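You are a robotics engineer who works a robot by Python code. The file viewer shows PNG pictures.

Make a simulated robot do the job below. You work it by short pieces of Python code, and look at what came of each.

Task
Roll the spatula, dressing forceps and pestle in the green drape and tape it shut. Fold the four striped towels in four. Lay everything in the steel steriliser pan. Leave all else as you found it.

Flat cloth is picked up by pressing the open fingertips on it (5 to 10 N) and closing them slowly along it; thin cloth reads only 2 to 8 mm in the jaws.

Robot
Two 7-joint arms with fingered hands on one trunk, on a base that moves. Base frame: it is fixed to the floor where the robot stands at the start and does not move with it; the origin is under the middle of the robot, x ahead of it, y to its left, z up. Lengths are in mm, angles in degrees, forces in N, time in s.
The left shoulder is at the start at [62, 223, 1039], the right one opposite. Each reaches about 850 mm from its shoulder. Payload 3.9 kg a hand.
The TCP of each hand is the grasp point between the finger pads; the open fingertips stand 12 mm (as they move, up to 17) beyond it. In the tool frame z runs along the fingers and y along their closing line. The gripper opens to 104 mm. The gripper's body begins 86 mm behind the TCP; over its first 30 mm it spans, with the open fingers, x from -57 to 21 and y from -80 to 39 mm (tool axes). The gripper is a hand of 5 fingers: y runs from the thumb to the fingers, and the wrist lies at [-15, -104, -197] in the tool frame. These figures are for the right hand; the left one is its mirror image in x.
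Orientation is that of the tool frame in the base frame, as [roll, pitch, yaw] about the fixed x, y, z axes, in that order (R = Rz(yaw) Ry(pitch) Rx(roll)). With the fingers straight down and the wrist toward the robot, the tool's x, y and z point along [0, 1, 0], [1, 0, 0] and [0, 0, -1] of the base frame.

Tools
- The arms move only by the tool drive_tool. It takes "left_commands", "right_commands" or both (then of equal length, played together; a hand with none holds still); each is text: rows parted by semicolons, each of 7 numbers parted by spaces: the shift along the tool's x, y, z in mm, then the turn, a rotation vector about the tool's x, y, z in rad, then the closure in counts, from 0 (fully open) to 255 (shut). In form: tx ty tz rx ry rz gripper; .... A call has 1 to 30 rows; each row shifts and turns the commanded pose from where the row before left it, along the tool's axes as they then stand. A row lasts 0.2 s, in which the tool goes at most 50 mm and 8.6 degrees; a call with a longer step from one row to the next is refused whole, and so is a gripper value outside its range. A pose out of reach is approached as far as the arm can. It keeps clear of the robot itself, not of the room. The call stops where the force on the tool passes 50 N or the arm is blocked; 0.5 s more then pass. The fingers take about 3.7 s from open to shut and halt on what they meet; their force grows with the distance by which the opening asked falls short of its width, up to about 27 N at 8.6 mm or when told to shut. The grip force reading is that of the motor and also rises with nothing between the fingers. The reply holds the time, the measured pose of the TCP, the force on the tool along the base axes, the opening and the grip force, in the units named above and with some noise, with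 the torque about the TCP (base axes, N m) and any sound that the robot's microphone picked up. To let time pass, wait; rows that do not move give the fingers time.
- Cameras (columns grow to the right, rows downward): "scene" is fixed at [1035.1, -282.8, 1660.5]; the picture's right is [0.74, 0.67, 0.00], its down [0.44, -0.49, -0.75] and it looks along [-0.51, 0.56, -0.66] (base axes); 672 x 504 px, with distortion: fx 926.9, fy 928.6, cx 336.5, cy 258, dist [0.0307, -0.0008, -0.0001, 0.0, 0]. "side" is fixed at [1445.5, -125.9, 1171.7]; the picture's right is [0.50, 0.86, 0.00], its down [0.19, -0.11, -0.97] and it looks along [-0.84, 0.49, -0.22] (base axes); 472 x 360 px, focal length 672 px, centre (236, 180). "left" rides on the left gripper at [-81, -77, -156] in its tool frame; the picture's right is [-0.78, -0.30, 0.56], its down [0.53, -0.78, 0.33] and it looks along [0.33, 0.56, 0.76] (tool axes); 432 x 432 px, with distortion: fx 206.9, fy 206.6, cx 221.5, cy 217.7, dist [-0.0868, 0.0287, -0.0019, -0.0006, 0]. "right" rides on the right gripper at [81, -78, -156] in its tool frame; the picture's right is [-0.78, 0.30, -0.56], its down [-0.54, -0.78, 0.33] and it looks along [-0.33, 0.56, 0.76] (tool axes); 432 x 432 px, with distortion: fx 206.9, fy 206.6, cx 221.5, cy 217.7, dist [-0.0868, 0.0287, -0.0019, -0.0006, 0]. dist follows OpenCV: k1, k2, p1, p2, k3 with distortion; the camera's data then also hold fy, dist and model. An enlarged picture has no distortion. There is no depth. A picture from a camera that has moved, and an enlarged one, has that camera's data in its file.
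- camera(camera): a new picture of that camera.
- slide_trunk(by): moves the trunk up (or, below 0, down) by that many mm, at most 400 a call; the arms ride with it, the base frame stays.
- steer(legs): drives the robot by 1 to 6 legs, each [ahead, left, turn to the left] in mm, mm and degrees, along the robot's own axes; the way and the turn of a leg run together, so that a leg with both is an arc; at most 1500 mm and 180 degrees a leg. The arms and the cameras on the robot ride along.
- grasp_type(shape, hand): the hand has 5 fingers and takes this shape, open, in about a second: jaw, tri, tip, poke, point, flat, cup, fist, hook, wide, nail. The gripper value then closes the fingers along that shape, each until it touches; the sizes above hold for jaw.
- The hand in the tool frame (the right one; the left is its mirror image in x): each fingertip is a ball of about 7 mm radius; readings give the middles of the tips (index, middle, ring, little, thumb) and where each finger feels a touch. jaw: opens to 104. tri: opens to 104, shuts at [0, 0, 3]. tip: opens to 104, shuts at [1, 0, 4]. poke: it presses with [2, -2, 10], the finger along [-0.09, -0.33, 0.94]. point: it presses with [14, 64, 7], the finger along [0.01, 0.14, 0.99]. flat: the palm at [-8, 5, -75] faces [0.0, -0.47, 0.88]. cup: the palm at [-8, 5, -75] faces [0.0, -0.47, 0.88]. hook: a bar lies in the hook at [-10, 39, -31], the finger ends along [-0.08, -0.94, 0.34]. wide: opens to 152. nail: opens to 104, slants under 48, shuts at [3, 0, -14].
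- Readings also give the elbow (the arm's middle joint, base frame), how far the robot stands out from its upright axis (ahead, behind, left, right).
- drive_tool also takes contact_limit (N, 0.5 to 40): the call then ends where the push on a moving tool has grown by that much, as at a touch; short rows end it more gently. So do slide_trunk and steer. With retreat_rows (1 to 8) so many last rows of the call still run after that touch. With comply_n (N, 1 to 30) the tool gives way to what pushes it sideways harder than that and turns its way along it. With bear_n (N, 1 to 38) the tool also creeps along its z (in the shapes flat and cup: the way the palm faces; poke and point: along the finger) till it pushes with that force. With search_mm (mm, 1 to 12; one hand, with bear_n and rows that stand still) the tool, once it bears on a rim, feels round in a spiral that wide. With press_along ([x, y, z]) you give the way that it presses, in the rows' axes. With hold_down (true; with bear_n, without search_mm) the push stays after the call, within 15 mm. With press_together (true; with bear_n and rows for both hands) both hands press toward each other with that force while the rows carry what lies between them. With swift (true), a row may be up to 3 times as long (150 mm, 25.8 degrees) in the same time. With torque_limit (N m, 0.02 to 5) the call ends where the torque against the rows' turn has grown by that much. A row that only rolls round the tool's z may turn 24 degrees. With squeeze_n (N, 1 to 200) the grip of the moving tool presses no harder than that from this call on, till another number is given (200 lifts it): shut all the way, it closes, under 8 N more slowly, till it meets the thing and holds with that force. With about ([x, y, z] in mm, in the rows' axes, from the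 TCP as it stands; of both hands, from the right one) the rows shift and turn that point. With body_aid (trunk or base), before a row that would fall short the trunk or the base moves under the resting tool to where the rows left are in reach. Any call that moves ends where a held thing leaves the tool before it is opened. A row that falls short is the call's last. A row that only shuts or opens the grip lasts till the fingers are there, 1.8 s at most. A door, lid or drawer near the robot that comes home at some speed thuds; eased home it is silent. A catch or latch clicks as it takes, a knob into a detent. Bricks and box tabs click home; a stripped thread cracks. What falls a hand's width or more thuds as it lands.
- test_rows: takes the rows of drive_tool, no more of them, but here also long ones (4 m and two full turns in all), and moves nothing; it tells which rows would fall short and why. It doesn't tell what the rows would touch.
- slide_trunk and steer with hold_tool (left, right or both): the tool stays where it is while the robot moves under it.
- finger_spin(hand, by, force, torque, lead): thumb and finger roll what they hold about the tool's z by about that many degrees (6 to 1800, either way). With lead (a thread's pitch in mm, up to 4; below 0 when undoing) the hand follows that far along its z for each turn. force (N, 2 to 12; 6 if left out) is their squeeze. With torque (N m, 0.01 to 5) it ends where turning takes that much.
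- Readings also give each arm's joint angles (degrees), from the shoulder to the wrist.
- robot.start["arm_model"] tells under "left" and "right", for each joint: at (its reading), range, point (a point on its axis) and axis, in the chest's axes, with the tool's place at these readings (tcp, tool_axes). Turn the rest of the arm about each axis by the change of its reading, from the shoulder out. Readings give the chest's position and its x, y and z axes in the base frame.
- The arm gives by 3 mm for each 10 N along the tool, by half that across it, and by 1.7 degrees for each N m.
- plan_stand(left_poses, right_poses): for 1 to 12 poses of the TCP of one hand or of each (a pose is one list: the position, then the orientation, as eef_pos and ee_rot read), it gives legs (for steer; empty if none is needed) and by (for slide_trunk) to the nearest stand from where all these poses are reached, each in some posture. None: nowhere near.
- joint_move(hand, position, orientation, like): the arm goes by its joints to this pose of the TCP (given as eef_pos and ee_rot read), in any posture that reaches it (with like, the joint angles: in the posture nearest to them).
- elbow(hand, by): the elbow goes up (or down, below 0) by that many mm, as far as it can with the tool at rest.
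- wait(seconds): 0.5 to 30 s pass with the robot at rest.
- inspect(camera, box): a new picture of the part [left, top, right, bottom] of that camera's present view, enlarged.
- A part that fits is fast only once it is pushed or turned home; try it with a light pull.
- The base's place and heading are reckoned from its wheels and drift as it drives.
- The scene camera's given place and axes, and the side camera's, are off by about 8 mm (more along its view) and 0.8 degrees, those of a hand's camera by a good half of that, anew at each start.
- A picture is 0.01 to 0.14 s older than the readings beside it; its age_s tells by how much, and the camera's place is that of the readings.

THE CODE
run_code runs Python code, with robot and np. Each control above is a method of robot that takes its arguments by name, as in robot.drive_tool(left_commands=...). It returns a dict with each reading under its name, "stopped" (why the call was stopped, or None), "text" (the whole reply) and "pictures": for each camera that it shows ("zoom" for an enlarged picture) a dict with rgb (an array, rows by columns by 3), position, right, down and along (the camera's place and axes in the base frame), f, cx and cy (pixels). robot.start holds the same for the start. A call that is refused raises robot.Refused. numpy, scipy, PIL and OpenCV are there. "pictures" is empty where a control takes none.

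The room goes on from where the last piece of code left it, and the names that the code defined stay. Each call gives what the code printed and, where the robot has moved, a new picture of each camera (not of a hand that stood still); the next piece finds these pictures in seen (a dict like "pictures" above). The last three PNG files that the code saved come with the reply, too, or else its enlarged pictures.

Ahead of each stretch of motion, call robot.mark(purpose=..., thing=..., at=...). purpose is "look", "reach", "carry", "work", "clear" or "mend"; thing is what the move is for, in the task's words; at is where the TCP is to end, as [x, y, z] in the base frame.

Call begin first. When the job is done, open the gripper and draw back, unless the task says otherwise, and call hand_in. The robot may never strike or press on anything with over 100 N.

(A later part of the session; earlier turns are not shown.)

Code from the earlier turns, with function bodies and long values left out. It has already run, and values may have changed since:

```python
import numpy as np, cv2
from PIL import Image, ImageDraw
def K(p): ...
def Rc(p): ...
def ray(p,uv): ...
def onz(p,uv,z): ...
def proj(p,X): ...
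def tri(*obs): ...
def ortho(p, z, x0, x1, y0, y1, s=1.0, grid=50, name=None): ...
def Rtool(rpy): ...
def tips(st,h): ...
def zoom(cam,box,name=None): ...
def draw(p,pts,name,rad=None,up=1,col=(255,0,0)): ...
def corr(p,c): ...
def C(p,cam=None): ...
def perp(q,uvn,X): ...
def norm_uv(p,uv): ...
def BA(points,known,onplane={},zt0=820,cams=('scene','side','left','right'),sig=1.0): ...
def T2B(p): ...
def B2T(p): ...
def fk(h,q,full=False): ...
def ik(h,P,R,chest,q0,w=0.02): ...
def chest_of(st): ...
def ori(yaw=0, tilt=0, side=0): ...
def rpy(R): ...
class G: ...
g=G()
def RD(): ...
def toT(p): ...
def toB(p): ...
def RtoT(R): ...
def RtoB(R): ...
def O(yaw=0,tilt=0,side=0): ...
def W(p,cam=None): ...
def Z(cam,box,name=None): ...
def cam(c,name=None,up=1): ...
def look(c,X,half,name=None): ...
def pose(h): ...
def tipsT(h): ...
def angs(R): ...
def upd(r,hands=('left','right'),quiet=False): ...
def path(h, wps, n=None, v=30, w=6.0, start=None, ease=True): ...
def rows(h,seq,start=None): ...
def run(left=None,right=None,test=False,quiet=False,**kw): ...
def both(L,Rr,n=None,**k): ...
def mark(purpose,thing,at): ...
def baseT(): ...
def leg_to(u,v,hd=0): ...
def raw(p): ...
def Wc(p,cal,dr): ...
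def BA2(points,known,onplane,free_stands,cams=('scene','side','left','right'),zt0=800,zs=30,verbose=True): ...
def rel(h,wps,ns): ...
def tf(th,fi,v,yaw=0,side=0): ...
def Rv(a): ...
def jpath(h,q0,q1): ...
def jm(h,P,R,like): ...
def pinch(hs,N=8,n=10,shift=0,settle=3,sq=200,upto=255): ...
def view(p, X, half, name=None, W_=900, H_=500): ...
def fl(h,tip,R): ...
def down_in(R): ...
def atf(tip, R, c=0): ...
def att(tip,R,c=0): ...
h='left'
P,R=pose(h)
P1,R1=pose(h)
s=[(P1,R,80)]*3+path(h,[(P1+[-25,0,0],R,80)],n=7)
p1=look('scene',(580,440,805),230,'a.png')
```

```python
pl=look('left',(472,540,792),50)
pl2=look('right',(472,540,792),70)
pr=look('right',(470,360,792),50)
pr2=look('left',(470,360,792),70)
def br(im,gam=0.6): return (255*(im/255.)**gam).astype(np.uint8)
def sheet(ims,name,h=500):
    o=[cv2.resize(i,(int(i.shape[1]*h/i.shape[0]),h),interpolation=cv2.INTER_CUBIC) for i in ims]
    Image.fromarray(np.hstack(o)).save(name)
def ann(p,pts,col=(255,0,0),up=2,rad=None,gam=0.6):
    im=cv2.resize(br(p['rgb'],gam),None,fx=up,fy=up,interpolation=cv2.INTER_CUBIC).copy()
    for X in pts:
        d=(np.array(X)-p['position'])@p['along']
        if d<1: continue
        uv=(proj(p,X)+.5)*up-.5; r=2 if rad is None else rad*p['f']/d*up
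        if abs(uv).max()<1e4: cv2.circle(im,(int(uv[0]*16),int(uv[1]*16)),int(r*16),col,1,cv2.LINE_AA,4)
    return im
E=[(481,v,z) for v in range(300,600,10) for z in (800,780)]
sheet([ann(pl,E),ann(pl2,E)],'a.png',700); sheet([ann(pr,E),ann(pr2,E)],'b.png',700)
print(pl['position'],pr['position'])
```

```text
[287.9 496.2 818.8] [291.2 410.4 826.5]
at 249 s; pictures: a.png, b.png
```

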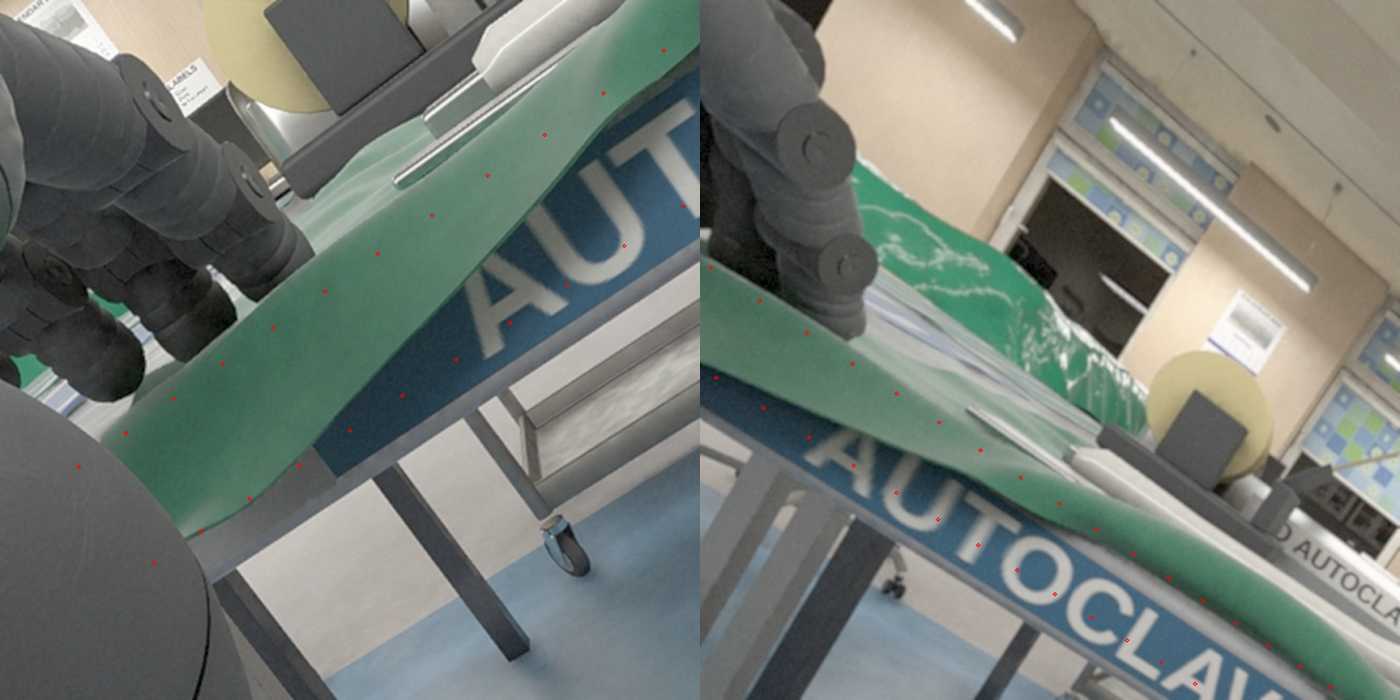

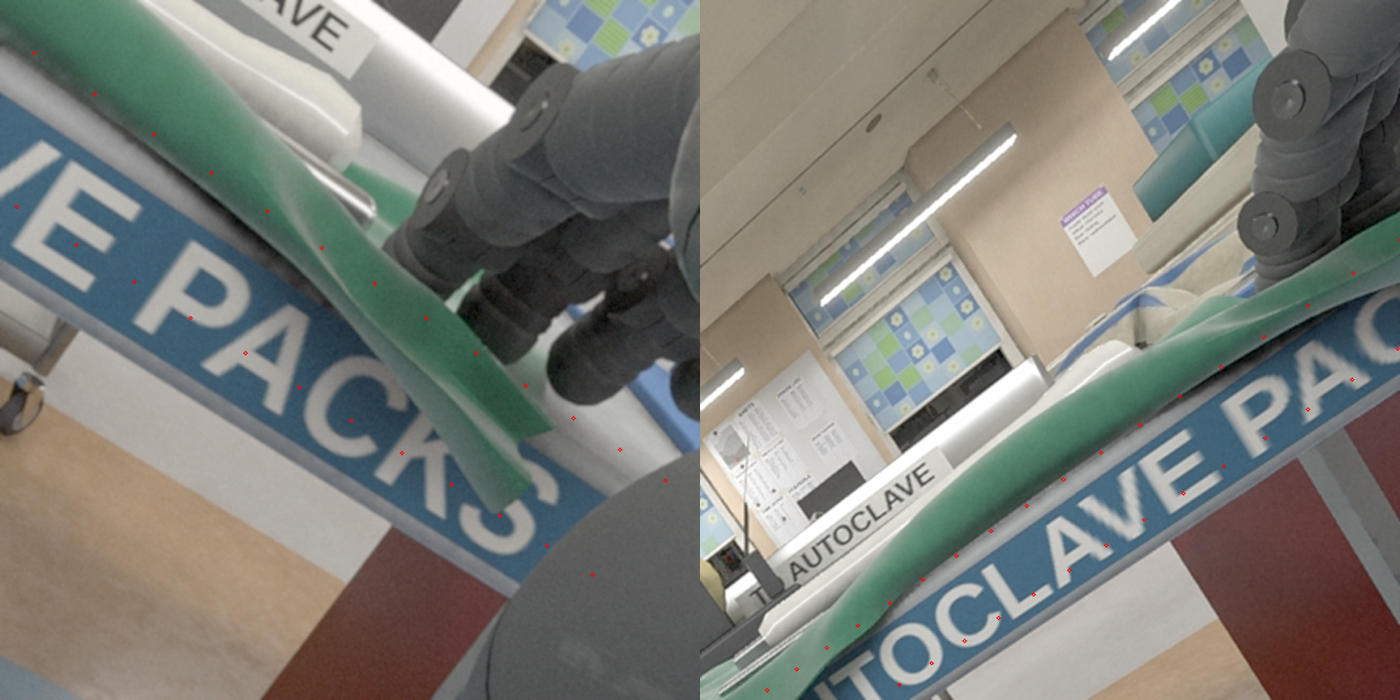

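```python
for h in ('left','right'):
    am=robot.start['arm_model'][h]
    print(h,[ (j['range']) for j in (am['joints'] if 'joints' in am else [])] or am.keys())
def edgepath(h,v,yaw,dz=0):
    T=tipsT(h); fu=T[:2,0].mean(); fz=T[:2,2].mean()
    return [tf((461,754+dz),(fu-0.5,fz+0.3),v,yaw),tf((470,770+dz),(490,811+dz),v,yaw),tf((469.5,790+dz),(483,817+dz),v,yaw),tf((468.5,802+dz),(476.5,819+dz),v,yaw)]
L=edgepath('left',553,-5); Rr=edgepath('right',349,5)
for w in L: print(w[0],angs(w[1]),w[2])
sq=both(L,Rr,n=18)
run(**sq,test=True)
for h in ('left','right'):
    q=np.array(g.st[h+'_joint angles'],float)
    for P,R,c in sq[h][::3]:
        q,e,_=ik(h,toB(P),RtoB(R),chest_of(g.st),q); print(h,np.round(q),np.round(e,2))
```

```text
left dict_keys(['at', 'range', 'point', 'axis', 'slides', 'tcp', 'tool_axes'])
right dict_keys(['at', 'range', 'point', 'axis', 'slides', 'tcp', 'tool_axes'])
[474.7 553.2 782.7] [-5.  58.6 -0. ] 134.30340428006681
[477.  553.3 791.9] [-5. 64. -0.] 177.4069144317937
[473.3 553.3 805. ] [-5.  63.4 -0. ] 215.228142901355
[469.5 553.3 811.9] [-5.  64.8  0. ] 243.16594551947077
18 rows: every row is in reach
left fingertips at the last pose, as now bent (base frame): [[392.0, 614.0, 846.0], [391.0, 631.0, 846.0], [387.0, 647.0, 849.0], [374.0, 662.0, 856.0], [353.0, 617.0, 769.0]]
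right fingertips at the last pose, as now bent (base frame): [[423.0, 428.0, 847.0], [427.0, 412.0, 847.0], [427.0, 395.0, 849.0], [420.0, 378.0, 855.0], [387.0, 413.0, 769.0]]
left [ 22.  42. -59. 134. -50. -65.  78.] 0.05
left [  8.  33. -44. 130. -58. -51.  73.] 0.02
left [  4.  29. -39. 128. -68. -44.  78.] 0.01
left [  5.  30. -41. 126. -75. -44.  85.] 0.01
left [  5.  30. -40. 128. -74. -44.  83.] 0.01
left [  4.  30. -40. 129. -74. -45.  82.] 0.01
right [ 24.  36. -61. 133. -49. -69.  73.] 0.05
right [ 11.  29. -48. 129. -60. -53.  72.] 0.02
right [  8.  27. -45. 125. -74. -46.  81.] 0.01
right [  9.  27. -45. 124. -76. -46.  83.] 0.01
right [  8.  27. -45. 126. -74. -46.  80.] 0.01
right [  8.  27. -45. 127. -74. -47.  79.] 0.01
at 249 s; pictures: scene, side
```

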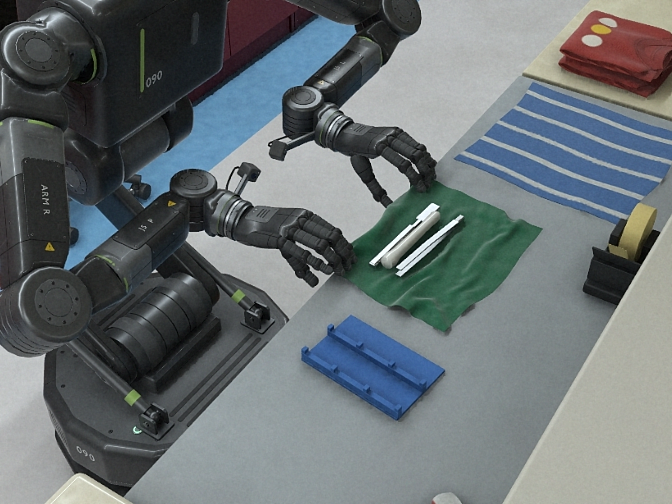

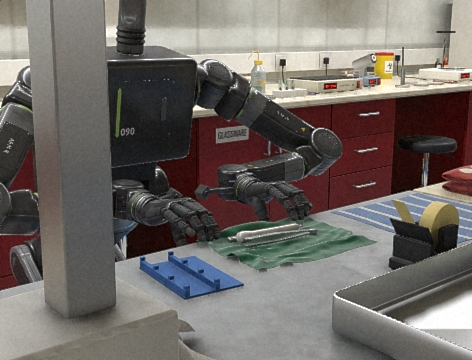

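```python
mark('reach','green drape',L[-1][0])
sq=both(L[:3],Rr[:3],n=16,ease=False)
run(**sq)
for h in ('left','right'): print(tipsT(h))
pl=look('left',(472,545,800),50); pl2=look('right',(472,545,800),70)
pr=look('right',(470,355,800),50); pr2=look('left',(470,355,800),70)
sheet([ann(pl,[]),ann(pl2,[])],'a.png',600); sheet([ann(pr,[]),ann(pr2,[])],'b.png',600)
p1=look('scene',(520,450,805),170,'c.png')
```

```text
t 254.0 stopped: None
  left [472.4 553.7 802.9] ang [-4.9 63.1  0. ] F [ 0.2 -0.4  0. ] open 11.1 ff 0.6 q [51, 46, -94, 129, -63, -85, 98]
  right [473.5 349.7 802.6] ang [ 4.8 63.5  0.4] F [0.3 1.9 1.1] open 13.2 ff 2.2 q [58, 41, -101, 127, -61, -89, 99]
   right_touch [None, None, None, None, [-4.3, -9.0, 10.4]]
   left joints allow a turn about the tool's z of [240.0, -130.0]
   right joints allow a turn about the tool's z of [120.0, -210.0]
[[479.8 547.3 811.5]
 [482.1 563.2 813.3]
 [477.8 580.7 809.7]
 [470.1 597.  816.9]
 [470.3 553.5 793.7]]
[[480.9 356.2 812.2]
 [483.2 339.5 811.9]
 [480.9 323.  811.9]
 [471.8 306.4 818.4]
 [470.  350.5 794.8]]
at 254 s; pictures: scene, right, left, side, a.png, b.png, c.png
```

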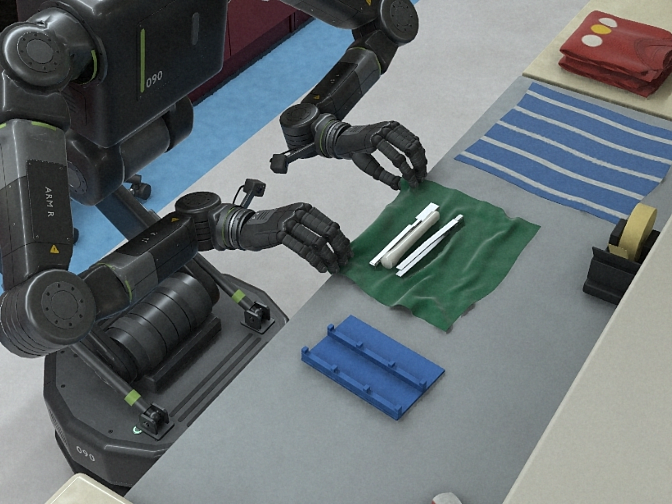

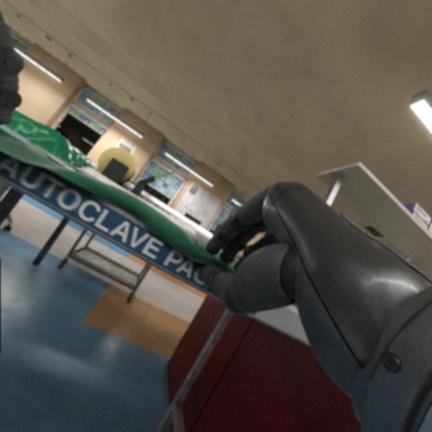

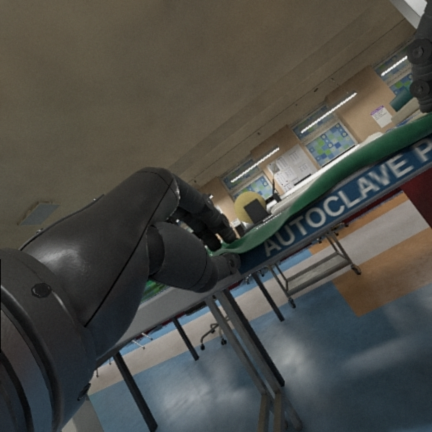

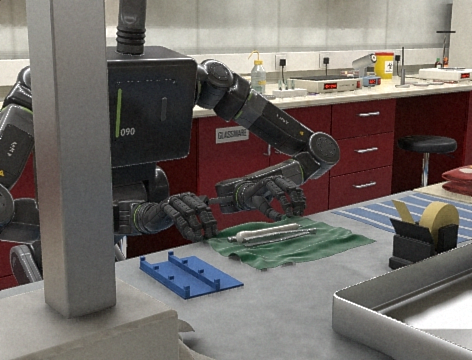

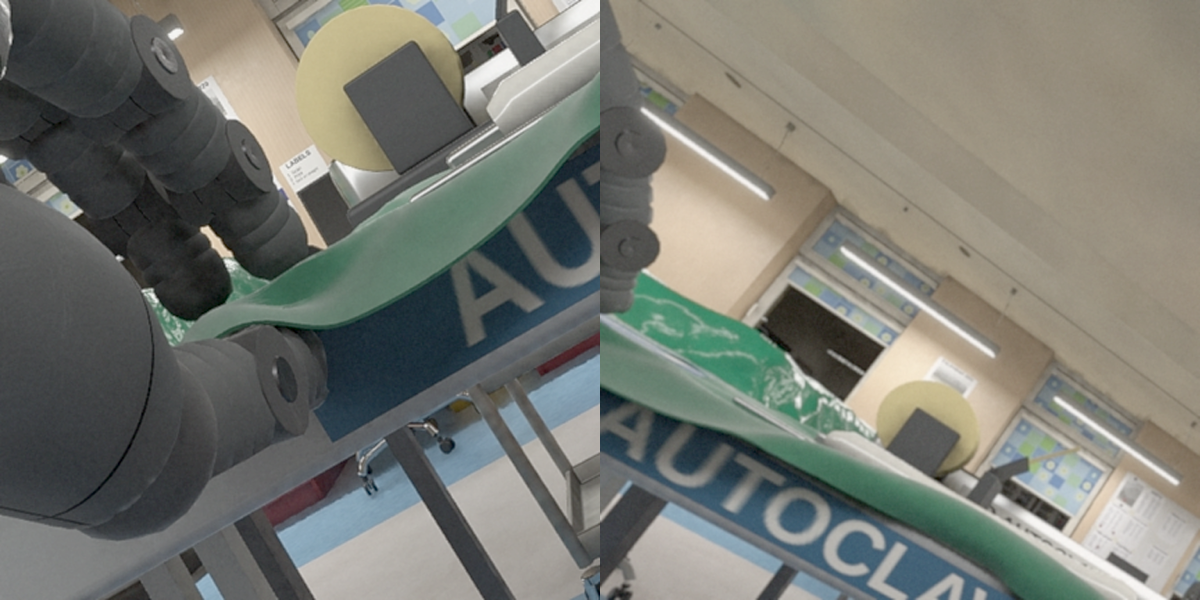

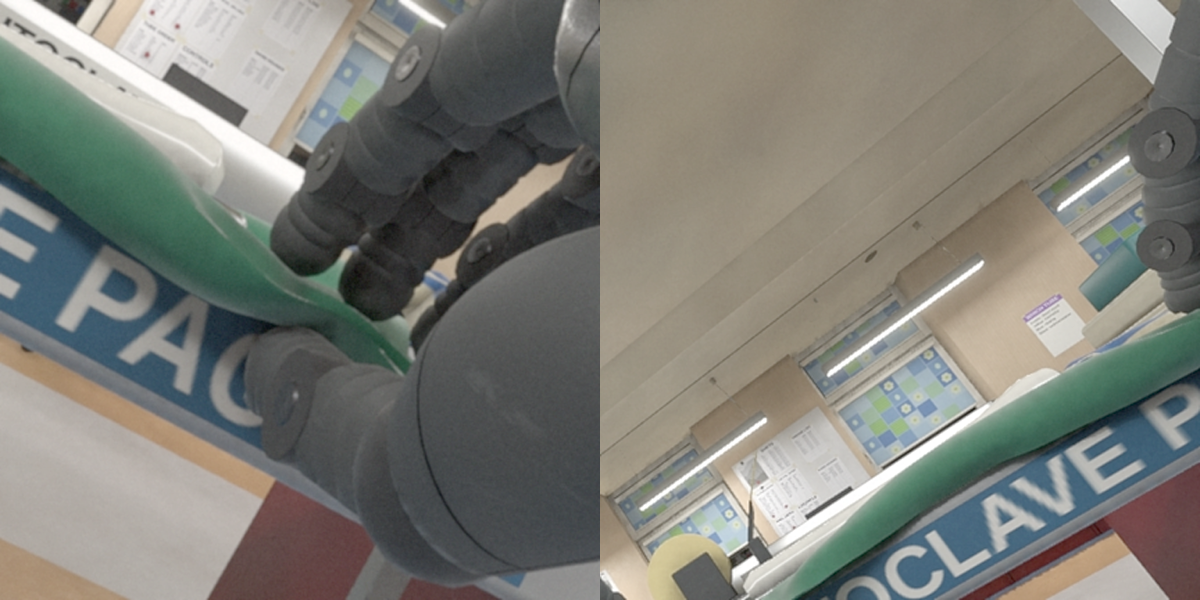

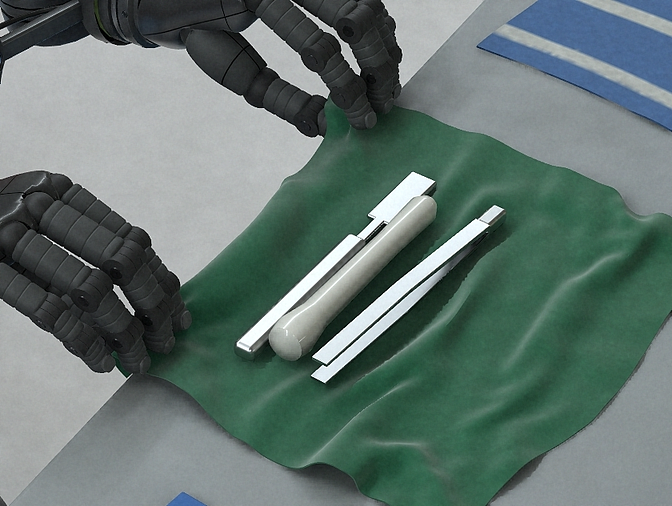

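```python
mark('work','green drape',(472,450,811))
L=[((472,553.5,807),O(-5,62),245),((472.5,553.5,811),O(-5,60),255)]
Rr=[((472,349.5,807),O(5,62),245),((472.5,349.5,811),O(5,60),255)]
sq=both(L,Rr,n=4,ease=False)
for h in sq: sq[h]+=[sq[h][-1]]*2
run(**sq,squeeze_n=200)
for h in ('left','right'): print(tipsT(h))
pl=look('left',(472,545,808),40); pr=look('right',(470,355,808),40)
sheet([ann(pl,[]),ann(pr,[])],'a.png',600)
p1=look('scene',(520,450,805),170,'c.png')
```

```text
t 256.1 stopped: None
  left [473.3 553.1 811. ] ang [-5.2 59.6  0.4] F [ 0.2 -2.  -0.1] open 1.3 ff 26.5 q [53, 47, -92, 132, -57, -84, 95]
  right [473.1 349.9 810.8] ang [ 5.3 59.8 -0. ] F [1.  3.4 0.9] open 2.0 ff 26.9 q [59, 42, -99, 130, -55, -89, 96]
   left_mean force [0.19, -0.87, -0.23]
   right_mean force [0.9, 2.39, 0.83]
   left joints allow a turn about the tool's z of [230.0, -120.0]
   right joints allow a turn about the tool's z of [110.0, -210.0]
[[477.8 537.7 814.6]
 [479.  563.9 813.7]
 [478.  579.9 814.6]
 [469.3 596.1 821.9]
 [473.7 551.4 816.7]]
[[477.8 360.2 814.4]
 [481.3 337.4 816.8]
 [477.9 323.7 812.9]
 [469.6 307.  821. ]
 [474.1 349.1 815.3]]
at 258 s; pictures: scene, right, left, side, a.png, c.png
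```

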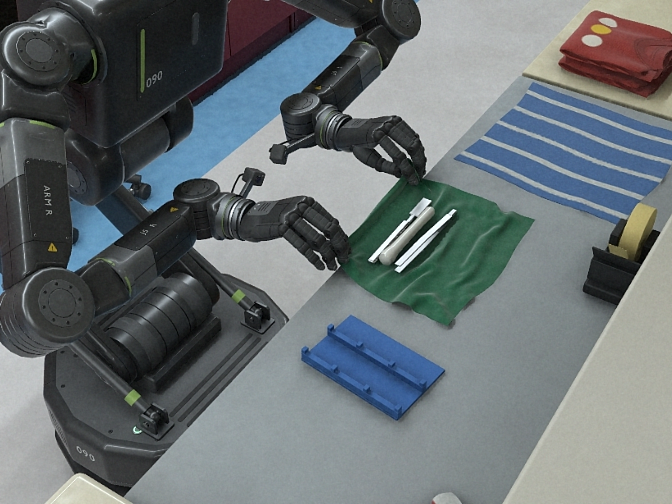

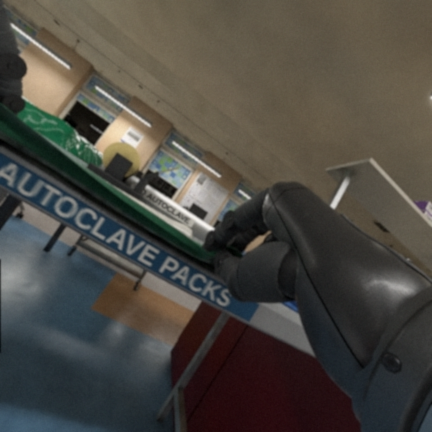

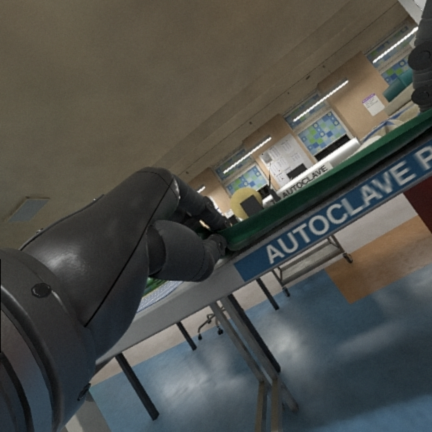

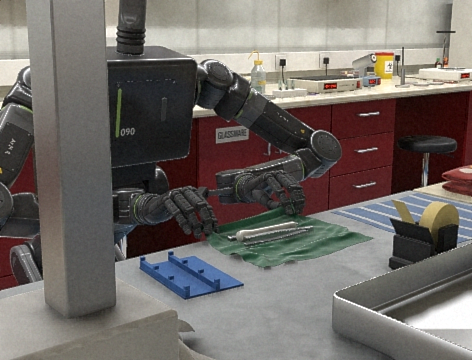

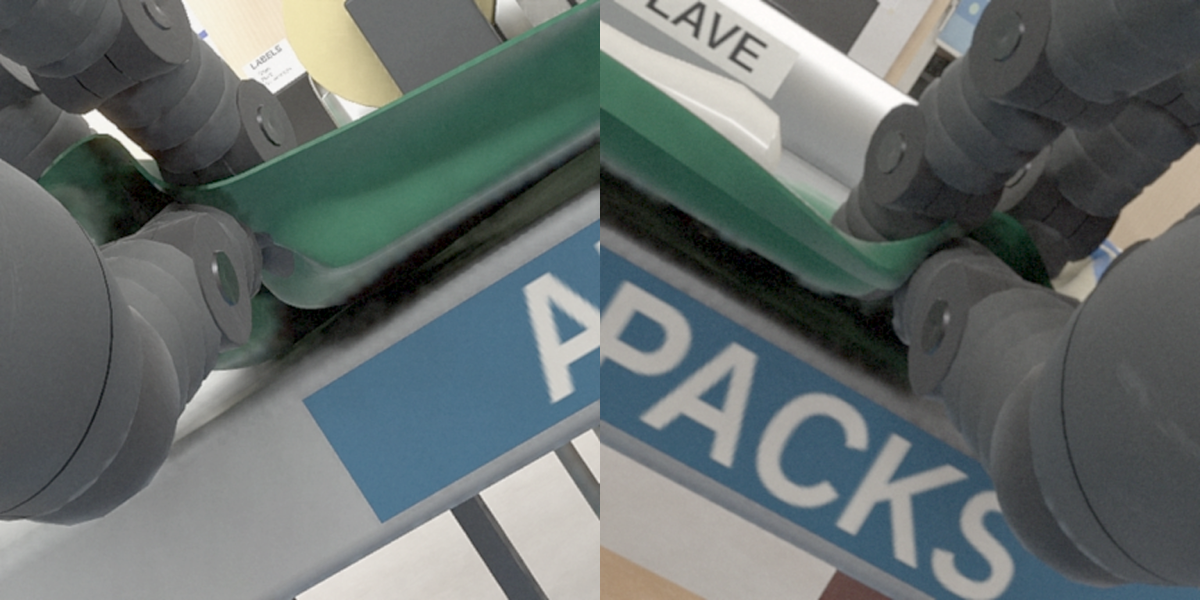

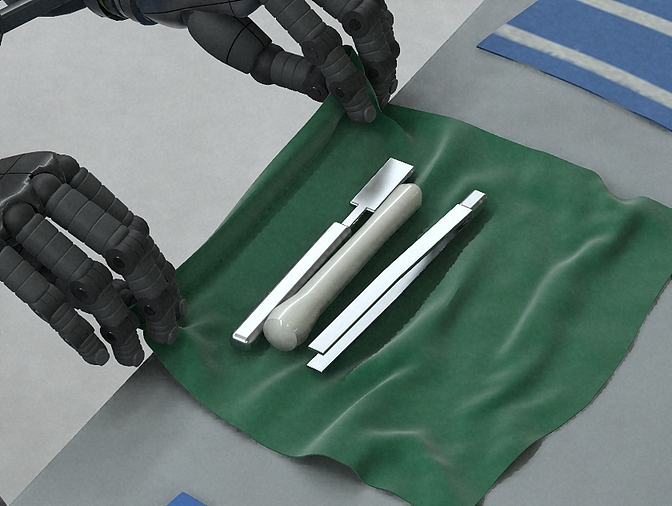

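```python
def pin(u,v,z,yaw,tilt,c=255):
    R=O(yaw,tilt); return (np.array([u,v,z])-4*R[:,2],R,c)
def flap(v,v2,yaw,du=0): return [pin(484+du,v2,829,yaw,48),pin(503+du,v2,843,yaw,30),pin(530+du,v2,848,yaw,8),pin(556+du,v2,846,yaw,-14)]
L=flap(553,551.5,-5,2); Rr=flap(350,352,5)
sq=both(L,Rr,n=18)
s2=both([pin(597,551.5,836,-5,-40)],[pin(595,352,836,5,-40)],n=6)
run(left=sq['left']+[pin(597,551.5,836,-5,-40)],right=sq['right']+[pin(595,352,836,5,-40)],test=True)
mark('work','green drape',(595,450,838))
run(**sq)
p1=look('scene',(560,450,815),190,'a.png')
p2=look('side',(560,450,820),150,'b.png')
pl=look('left',(540,470,820),110); pr=look('right',(540,430,820),110)
sheet([ann(pl,[]),ann(pr,[])],'c.png',600)
```

```text
19 rows: every row is in reach
left fingertips at the last pose, as now bent (base frame): [[503.0, 631.0, 828.0], [500.0, 651.0, 832.0], [498.0, 665.0, 837.0], [507.0, 680.0, 844.0], [508.0, 640.0, 835.0]]
right fingertips at the last pose, as now bent (base frame): [[528.0, 449.0, 834.0], [536.0, 429.0, 827.0], [536.0, 413.0, 837.0], [549.0, 400.0, 846.0], [534.0, 437.0, 838.0]]
t 261.5 stopped: None
  left [558.7 551.6 849.2] ang [ -5.3 -14.   -0.4] F [ 0.2 -1.7  0.3] open 0.0 ff 27.1 q [86, 32, -65, 98, 60, -95, 53]
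  right [557.3 351.7 849.9] ang [  5. -14.  -0.] F [0.1 1.1 0.1] open 0.0 ff 27.1 q [88, 28, -67, 96, 60, -95, 55]
   left joints allow a turn about the tool's z of [120.0, -120.0]
   right joints allow a turn about the tool's z of [110.0, -120.0]
at 263 s; pictures: scene, right, left, side, a.png, b.png, c.png
```

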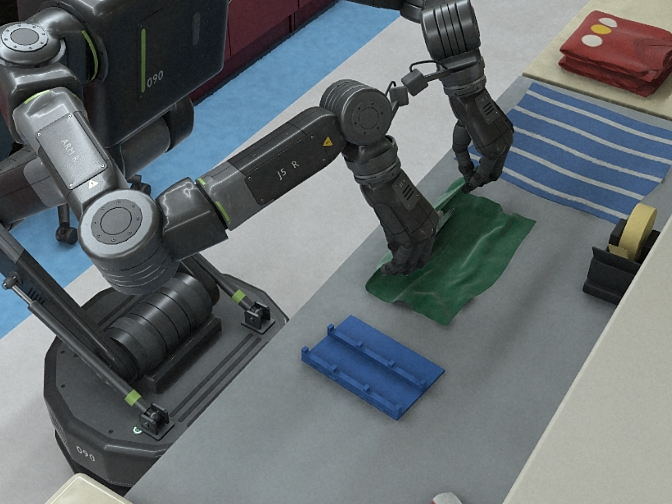

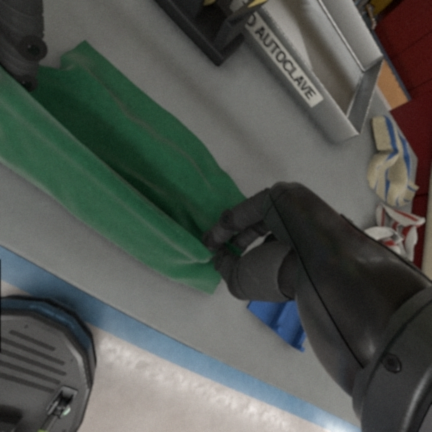

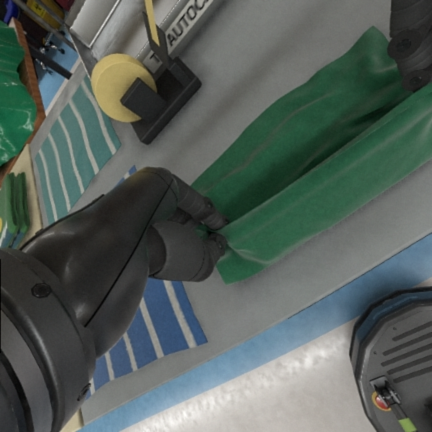

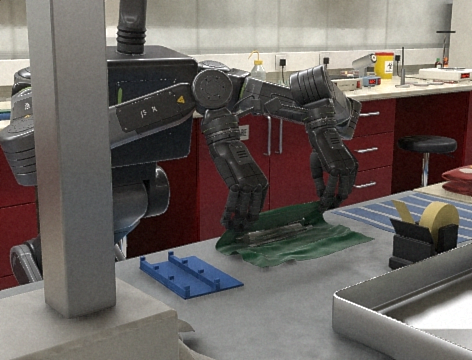

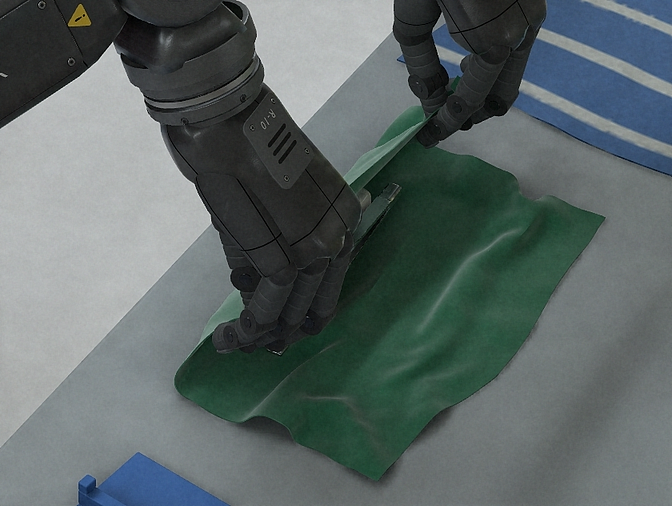

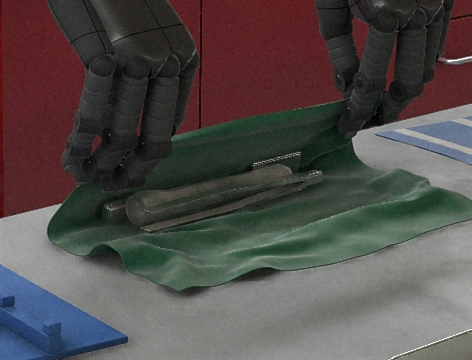

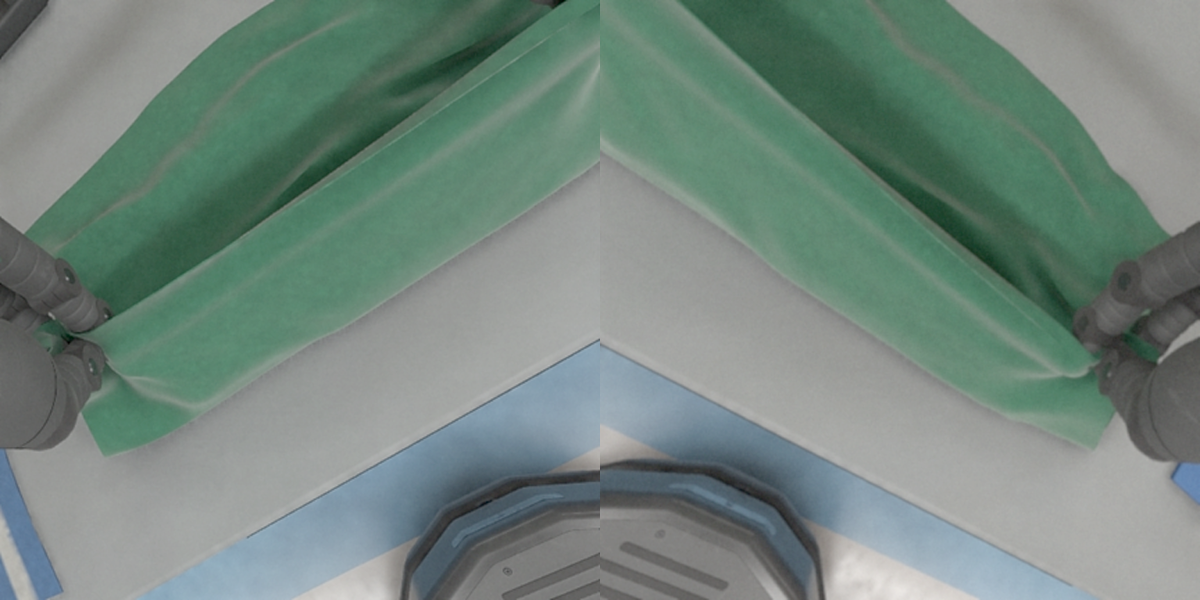

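```python
p2=look('side',(555,450,815),110)
Image.fromarray(cv2.resize(br(p2['rgb'],0.55),None,fx=2.2,fy=2.2,interpolation=cv2.INTER_CUBIC)).save('b.png')
ortho(p1,812,470,720,270,620,3,25,'a.png')
o1=ortho(pl,803,470,720,270,620,1.7,25); o2=ortho(pr,803,470,720,270,620,1.7,25)
Image.fromarray(br(np.hstack([o1,o2]))).save('c.png')
for h in ('left','right'): print(tipsT(h))
```

```text
[[568.4 543.9 840.4]
 [566.2 563.2 843.8]
 [563.  578.5 849.7]
 [569.4 594.3 858.9]
 [569.9 552.6 851.3]]
[[558.5 363.6 847.3]
 [567.  340.5 842. ]
 [561.2 324.9 848.5]
 [567.5 309.6 860.4]
 [566.3 352.3 850.8]]
at 265 s; pictures: b.png, a.png, c.png
```

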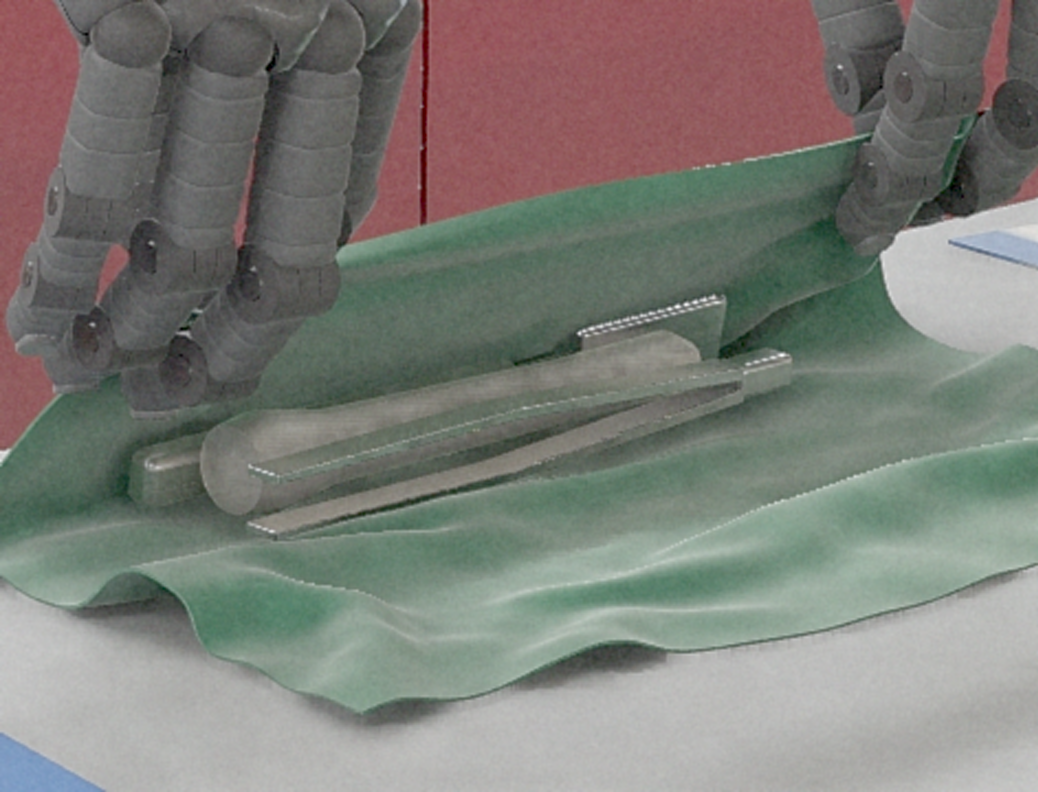

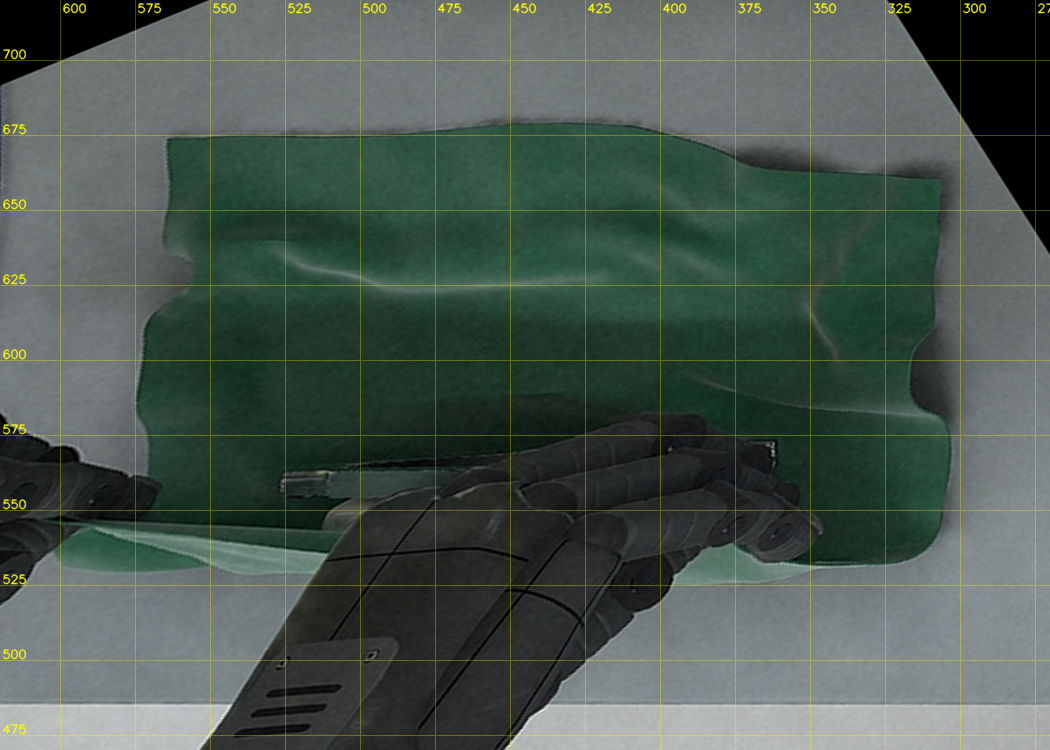

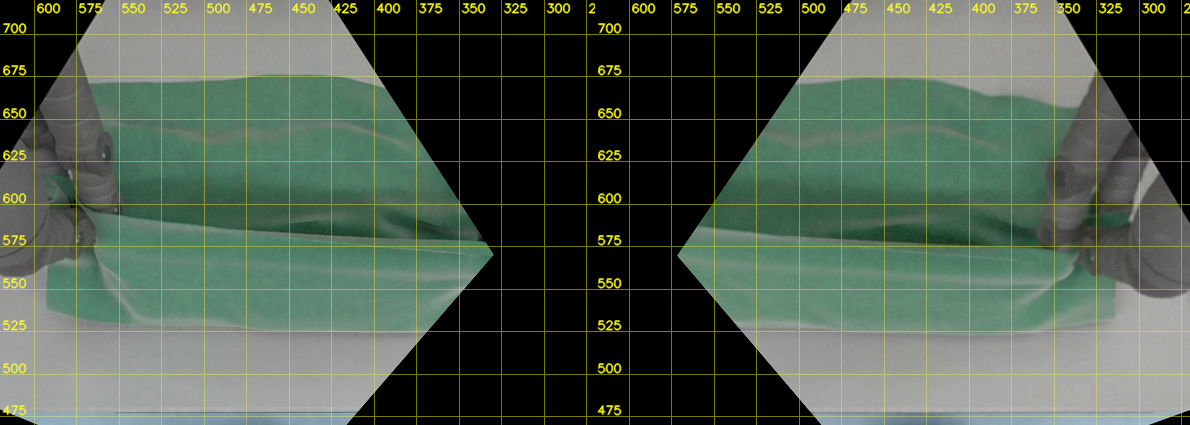

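```python
mark('work','green drape',(588,450,840))
L=[pin(574,551,843,-5,-30),pin(582,551,837,-5,-43)]; Rr=[pin(576,352.5,843,5,-30),pin(585,352.5,837,5,-43)]
sq=both(L,Rr,n=8)
run(**sq)
for h in ('left','right'): print(tipsT(h))
p1=look('scene',(570,450,815),170,'a.png')
p2=look('side',(570,450,815),110)
Image.fromarray(cv2.resize(br(p2['rgb'],0.55),None,fx=2.2,fy=2.2,interpolation=cv2.INTER_CUBIC)).save('b.png')
pl=look('left',(560,470,820),110); pr=look('right',(560,430,820),110)
o1=ortho(pl,822,470,720,270,620,1.7,25); o2=ortho(pr,822,470,720,270,620,1.7,25)
Image.fromarray(br(np.hstack([o1,o2]))).save('c.png')
```

```text
t 266.9 stopped: None
  left [584.1 551.7 840.7] ang [ -4.7 -43.1   0.3] F [-0.2 -1.7  0.1] open 0.0 ff 26.2 q [92, 14, -66, 54, 73, -108, 33]
  right [588.  352.5 840.5] ang [  4.8 -43.    0.1] F [0.1 0.4 0.2] open 0.1 ff 26.7 q [94, 9, -68, 49, 74, -106, 32]
   left joints allow a turn about the tool's z of [60.0, -60.0]
   right joints allow a turn about the tool's z of [50.0, -50.0]
[[588.2 544.7 827.9]
 [588.7 564.3 832.7]
 [588.3 578.7 840.5]
 [598.5 594.2 846.3]
 [594.9 552.8 837.2]]
[[587.7 364.3 837.1]
 [592.7 340.9 829.4]
 [590.9 325.7 838.5]
 [602.3 310.7 846.5]
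 [596.3 353.1 836.9]]
at 269 s; pictures: scene, right, left, side, a.png, b.png, c.png
```

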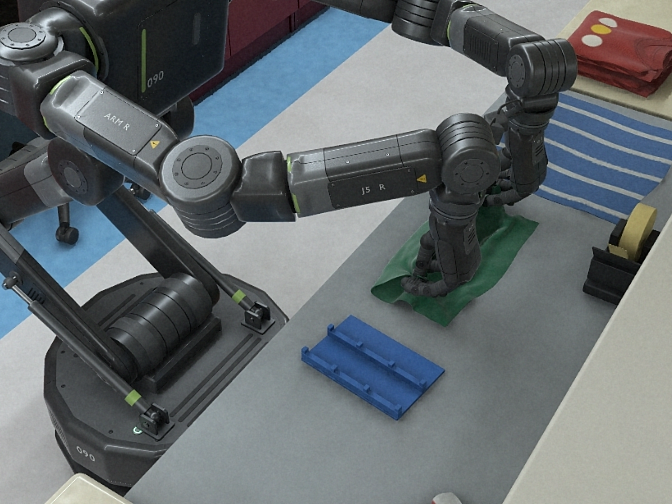

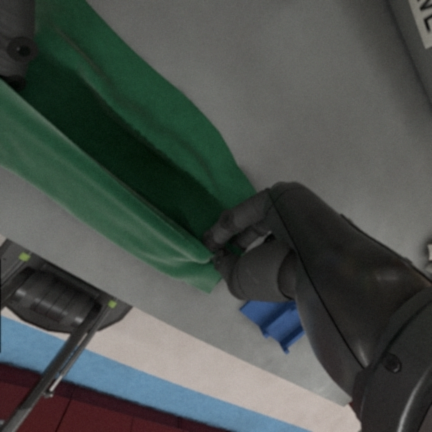

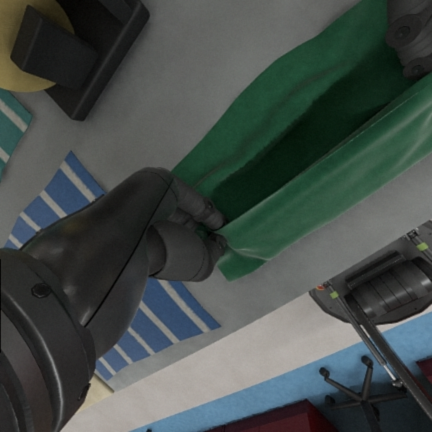

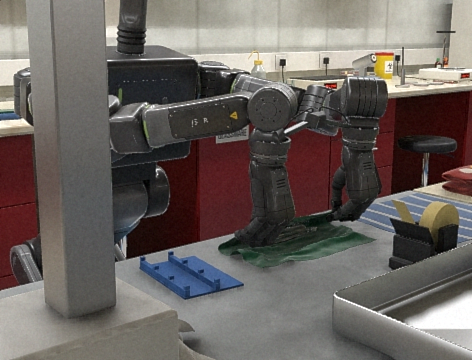

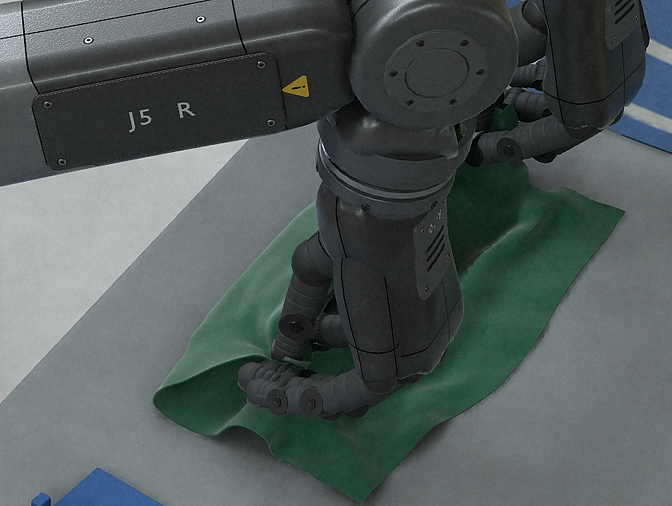

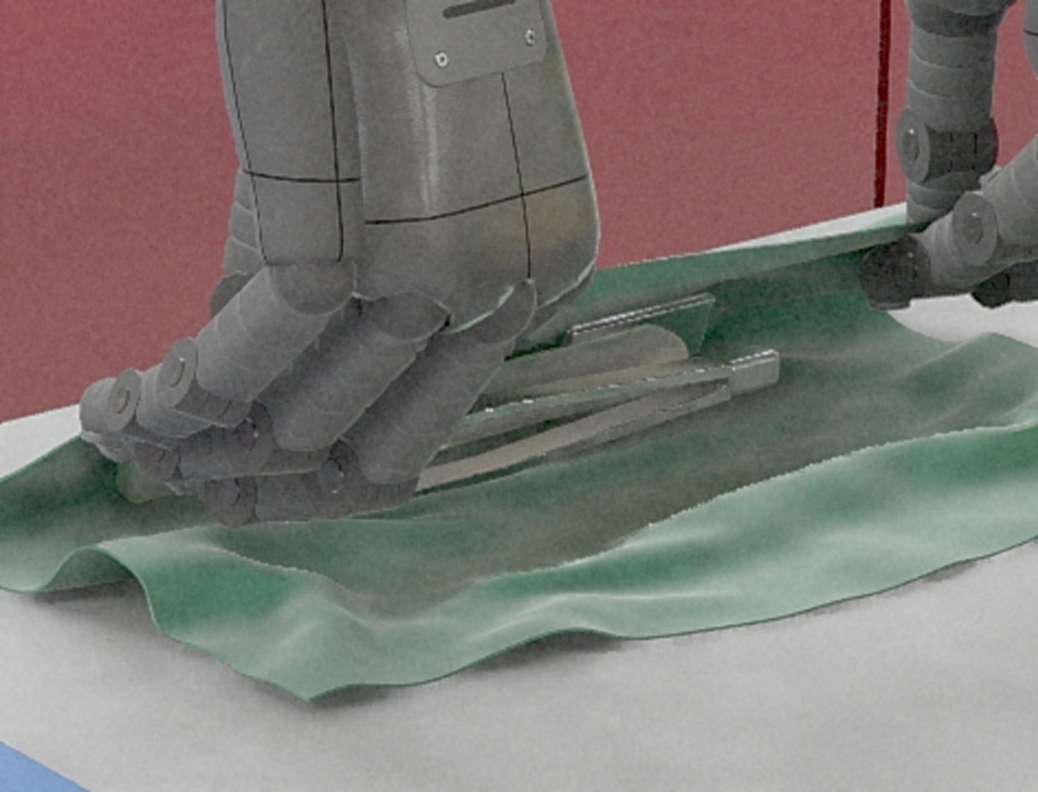

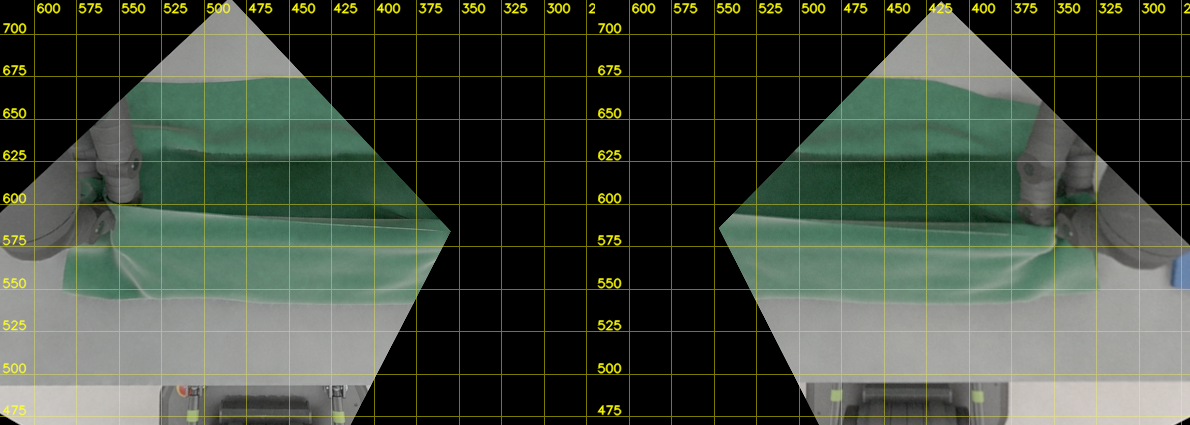

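```python
mark('clear','green drape',(600,450,905))
def relz(h,v,yaw):
    P,R=pose(h)
    return rel(h,[(P+[1,0,1],R,215),(P+[5,0,5],O(yaw,-41),165),[(P+[10,0,22],O(yaw,-32),135),(P+[2,0,62],O(yaw,-5),110)]],[3,4,9])
run(left=relz('left',551,-5),right=relz('right',352,5))
p1=look('scene',(590,450,815),170,'a.png')
p2=look('side',(590,450,815),120)
Image.fromarray(cv2.resize(br(p2['rgb'],0.55),None,fx=2.2,fy=2.2,interpolation=cv2.INTER_CUBIC)).save('b.png')
pl=look('left',(570,470,820),130); pr=look('right',(570,430,820),130)
o1=ortho(pl,815,470,720,270,620,1.7,25); o2=ortho(pr,815,470,720,270,620,1.7,25)
Image.fromarray(br(np.hstack([o1,o2]))).save('c.png')
```

```text
t 273.7 stopped: None
  left [585.8 552.  902.5] ang [-4.8 -5.  -0.1] F [ 0.4 -0.1 -0.3] open 58.2 ff 0.1 q [91, 32, -64, 98, 57, -94, 53]
  right [589.7 352.7 901.7] ang [ 5.1 -4.9 -0. ] F [ 0.4 -0.2  0.2] open 58.4 ff 0.2 q [93, 27, -66, 95, 57, -93, 54]
   left joints allow a turn about the tool's z of [130.0, -120.0]
   right joints allow a turn about the tool's z of [120.0, -120.0]
at 274 s; pictures: scene, right, left, side, a.png, b.png, c.png
```

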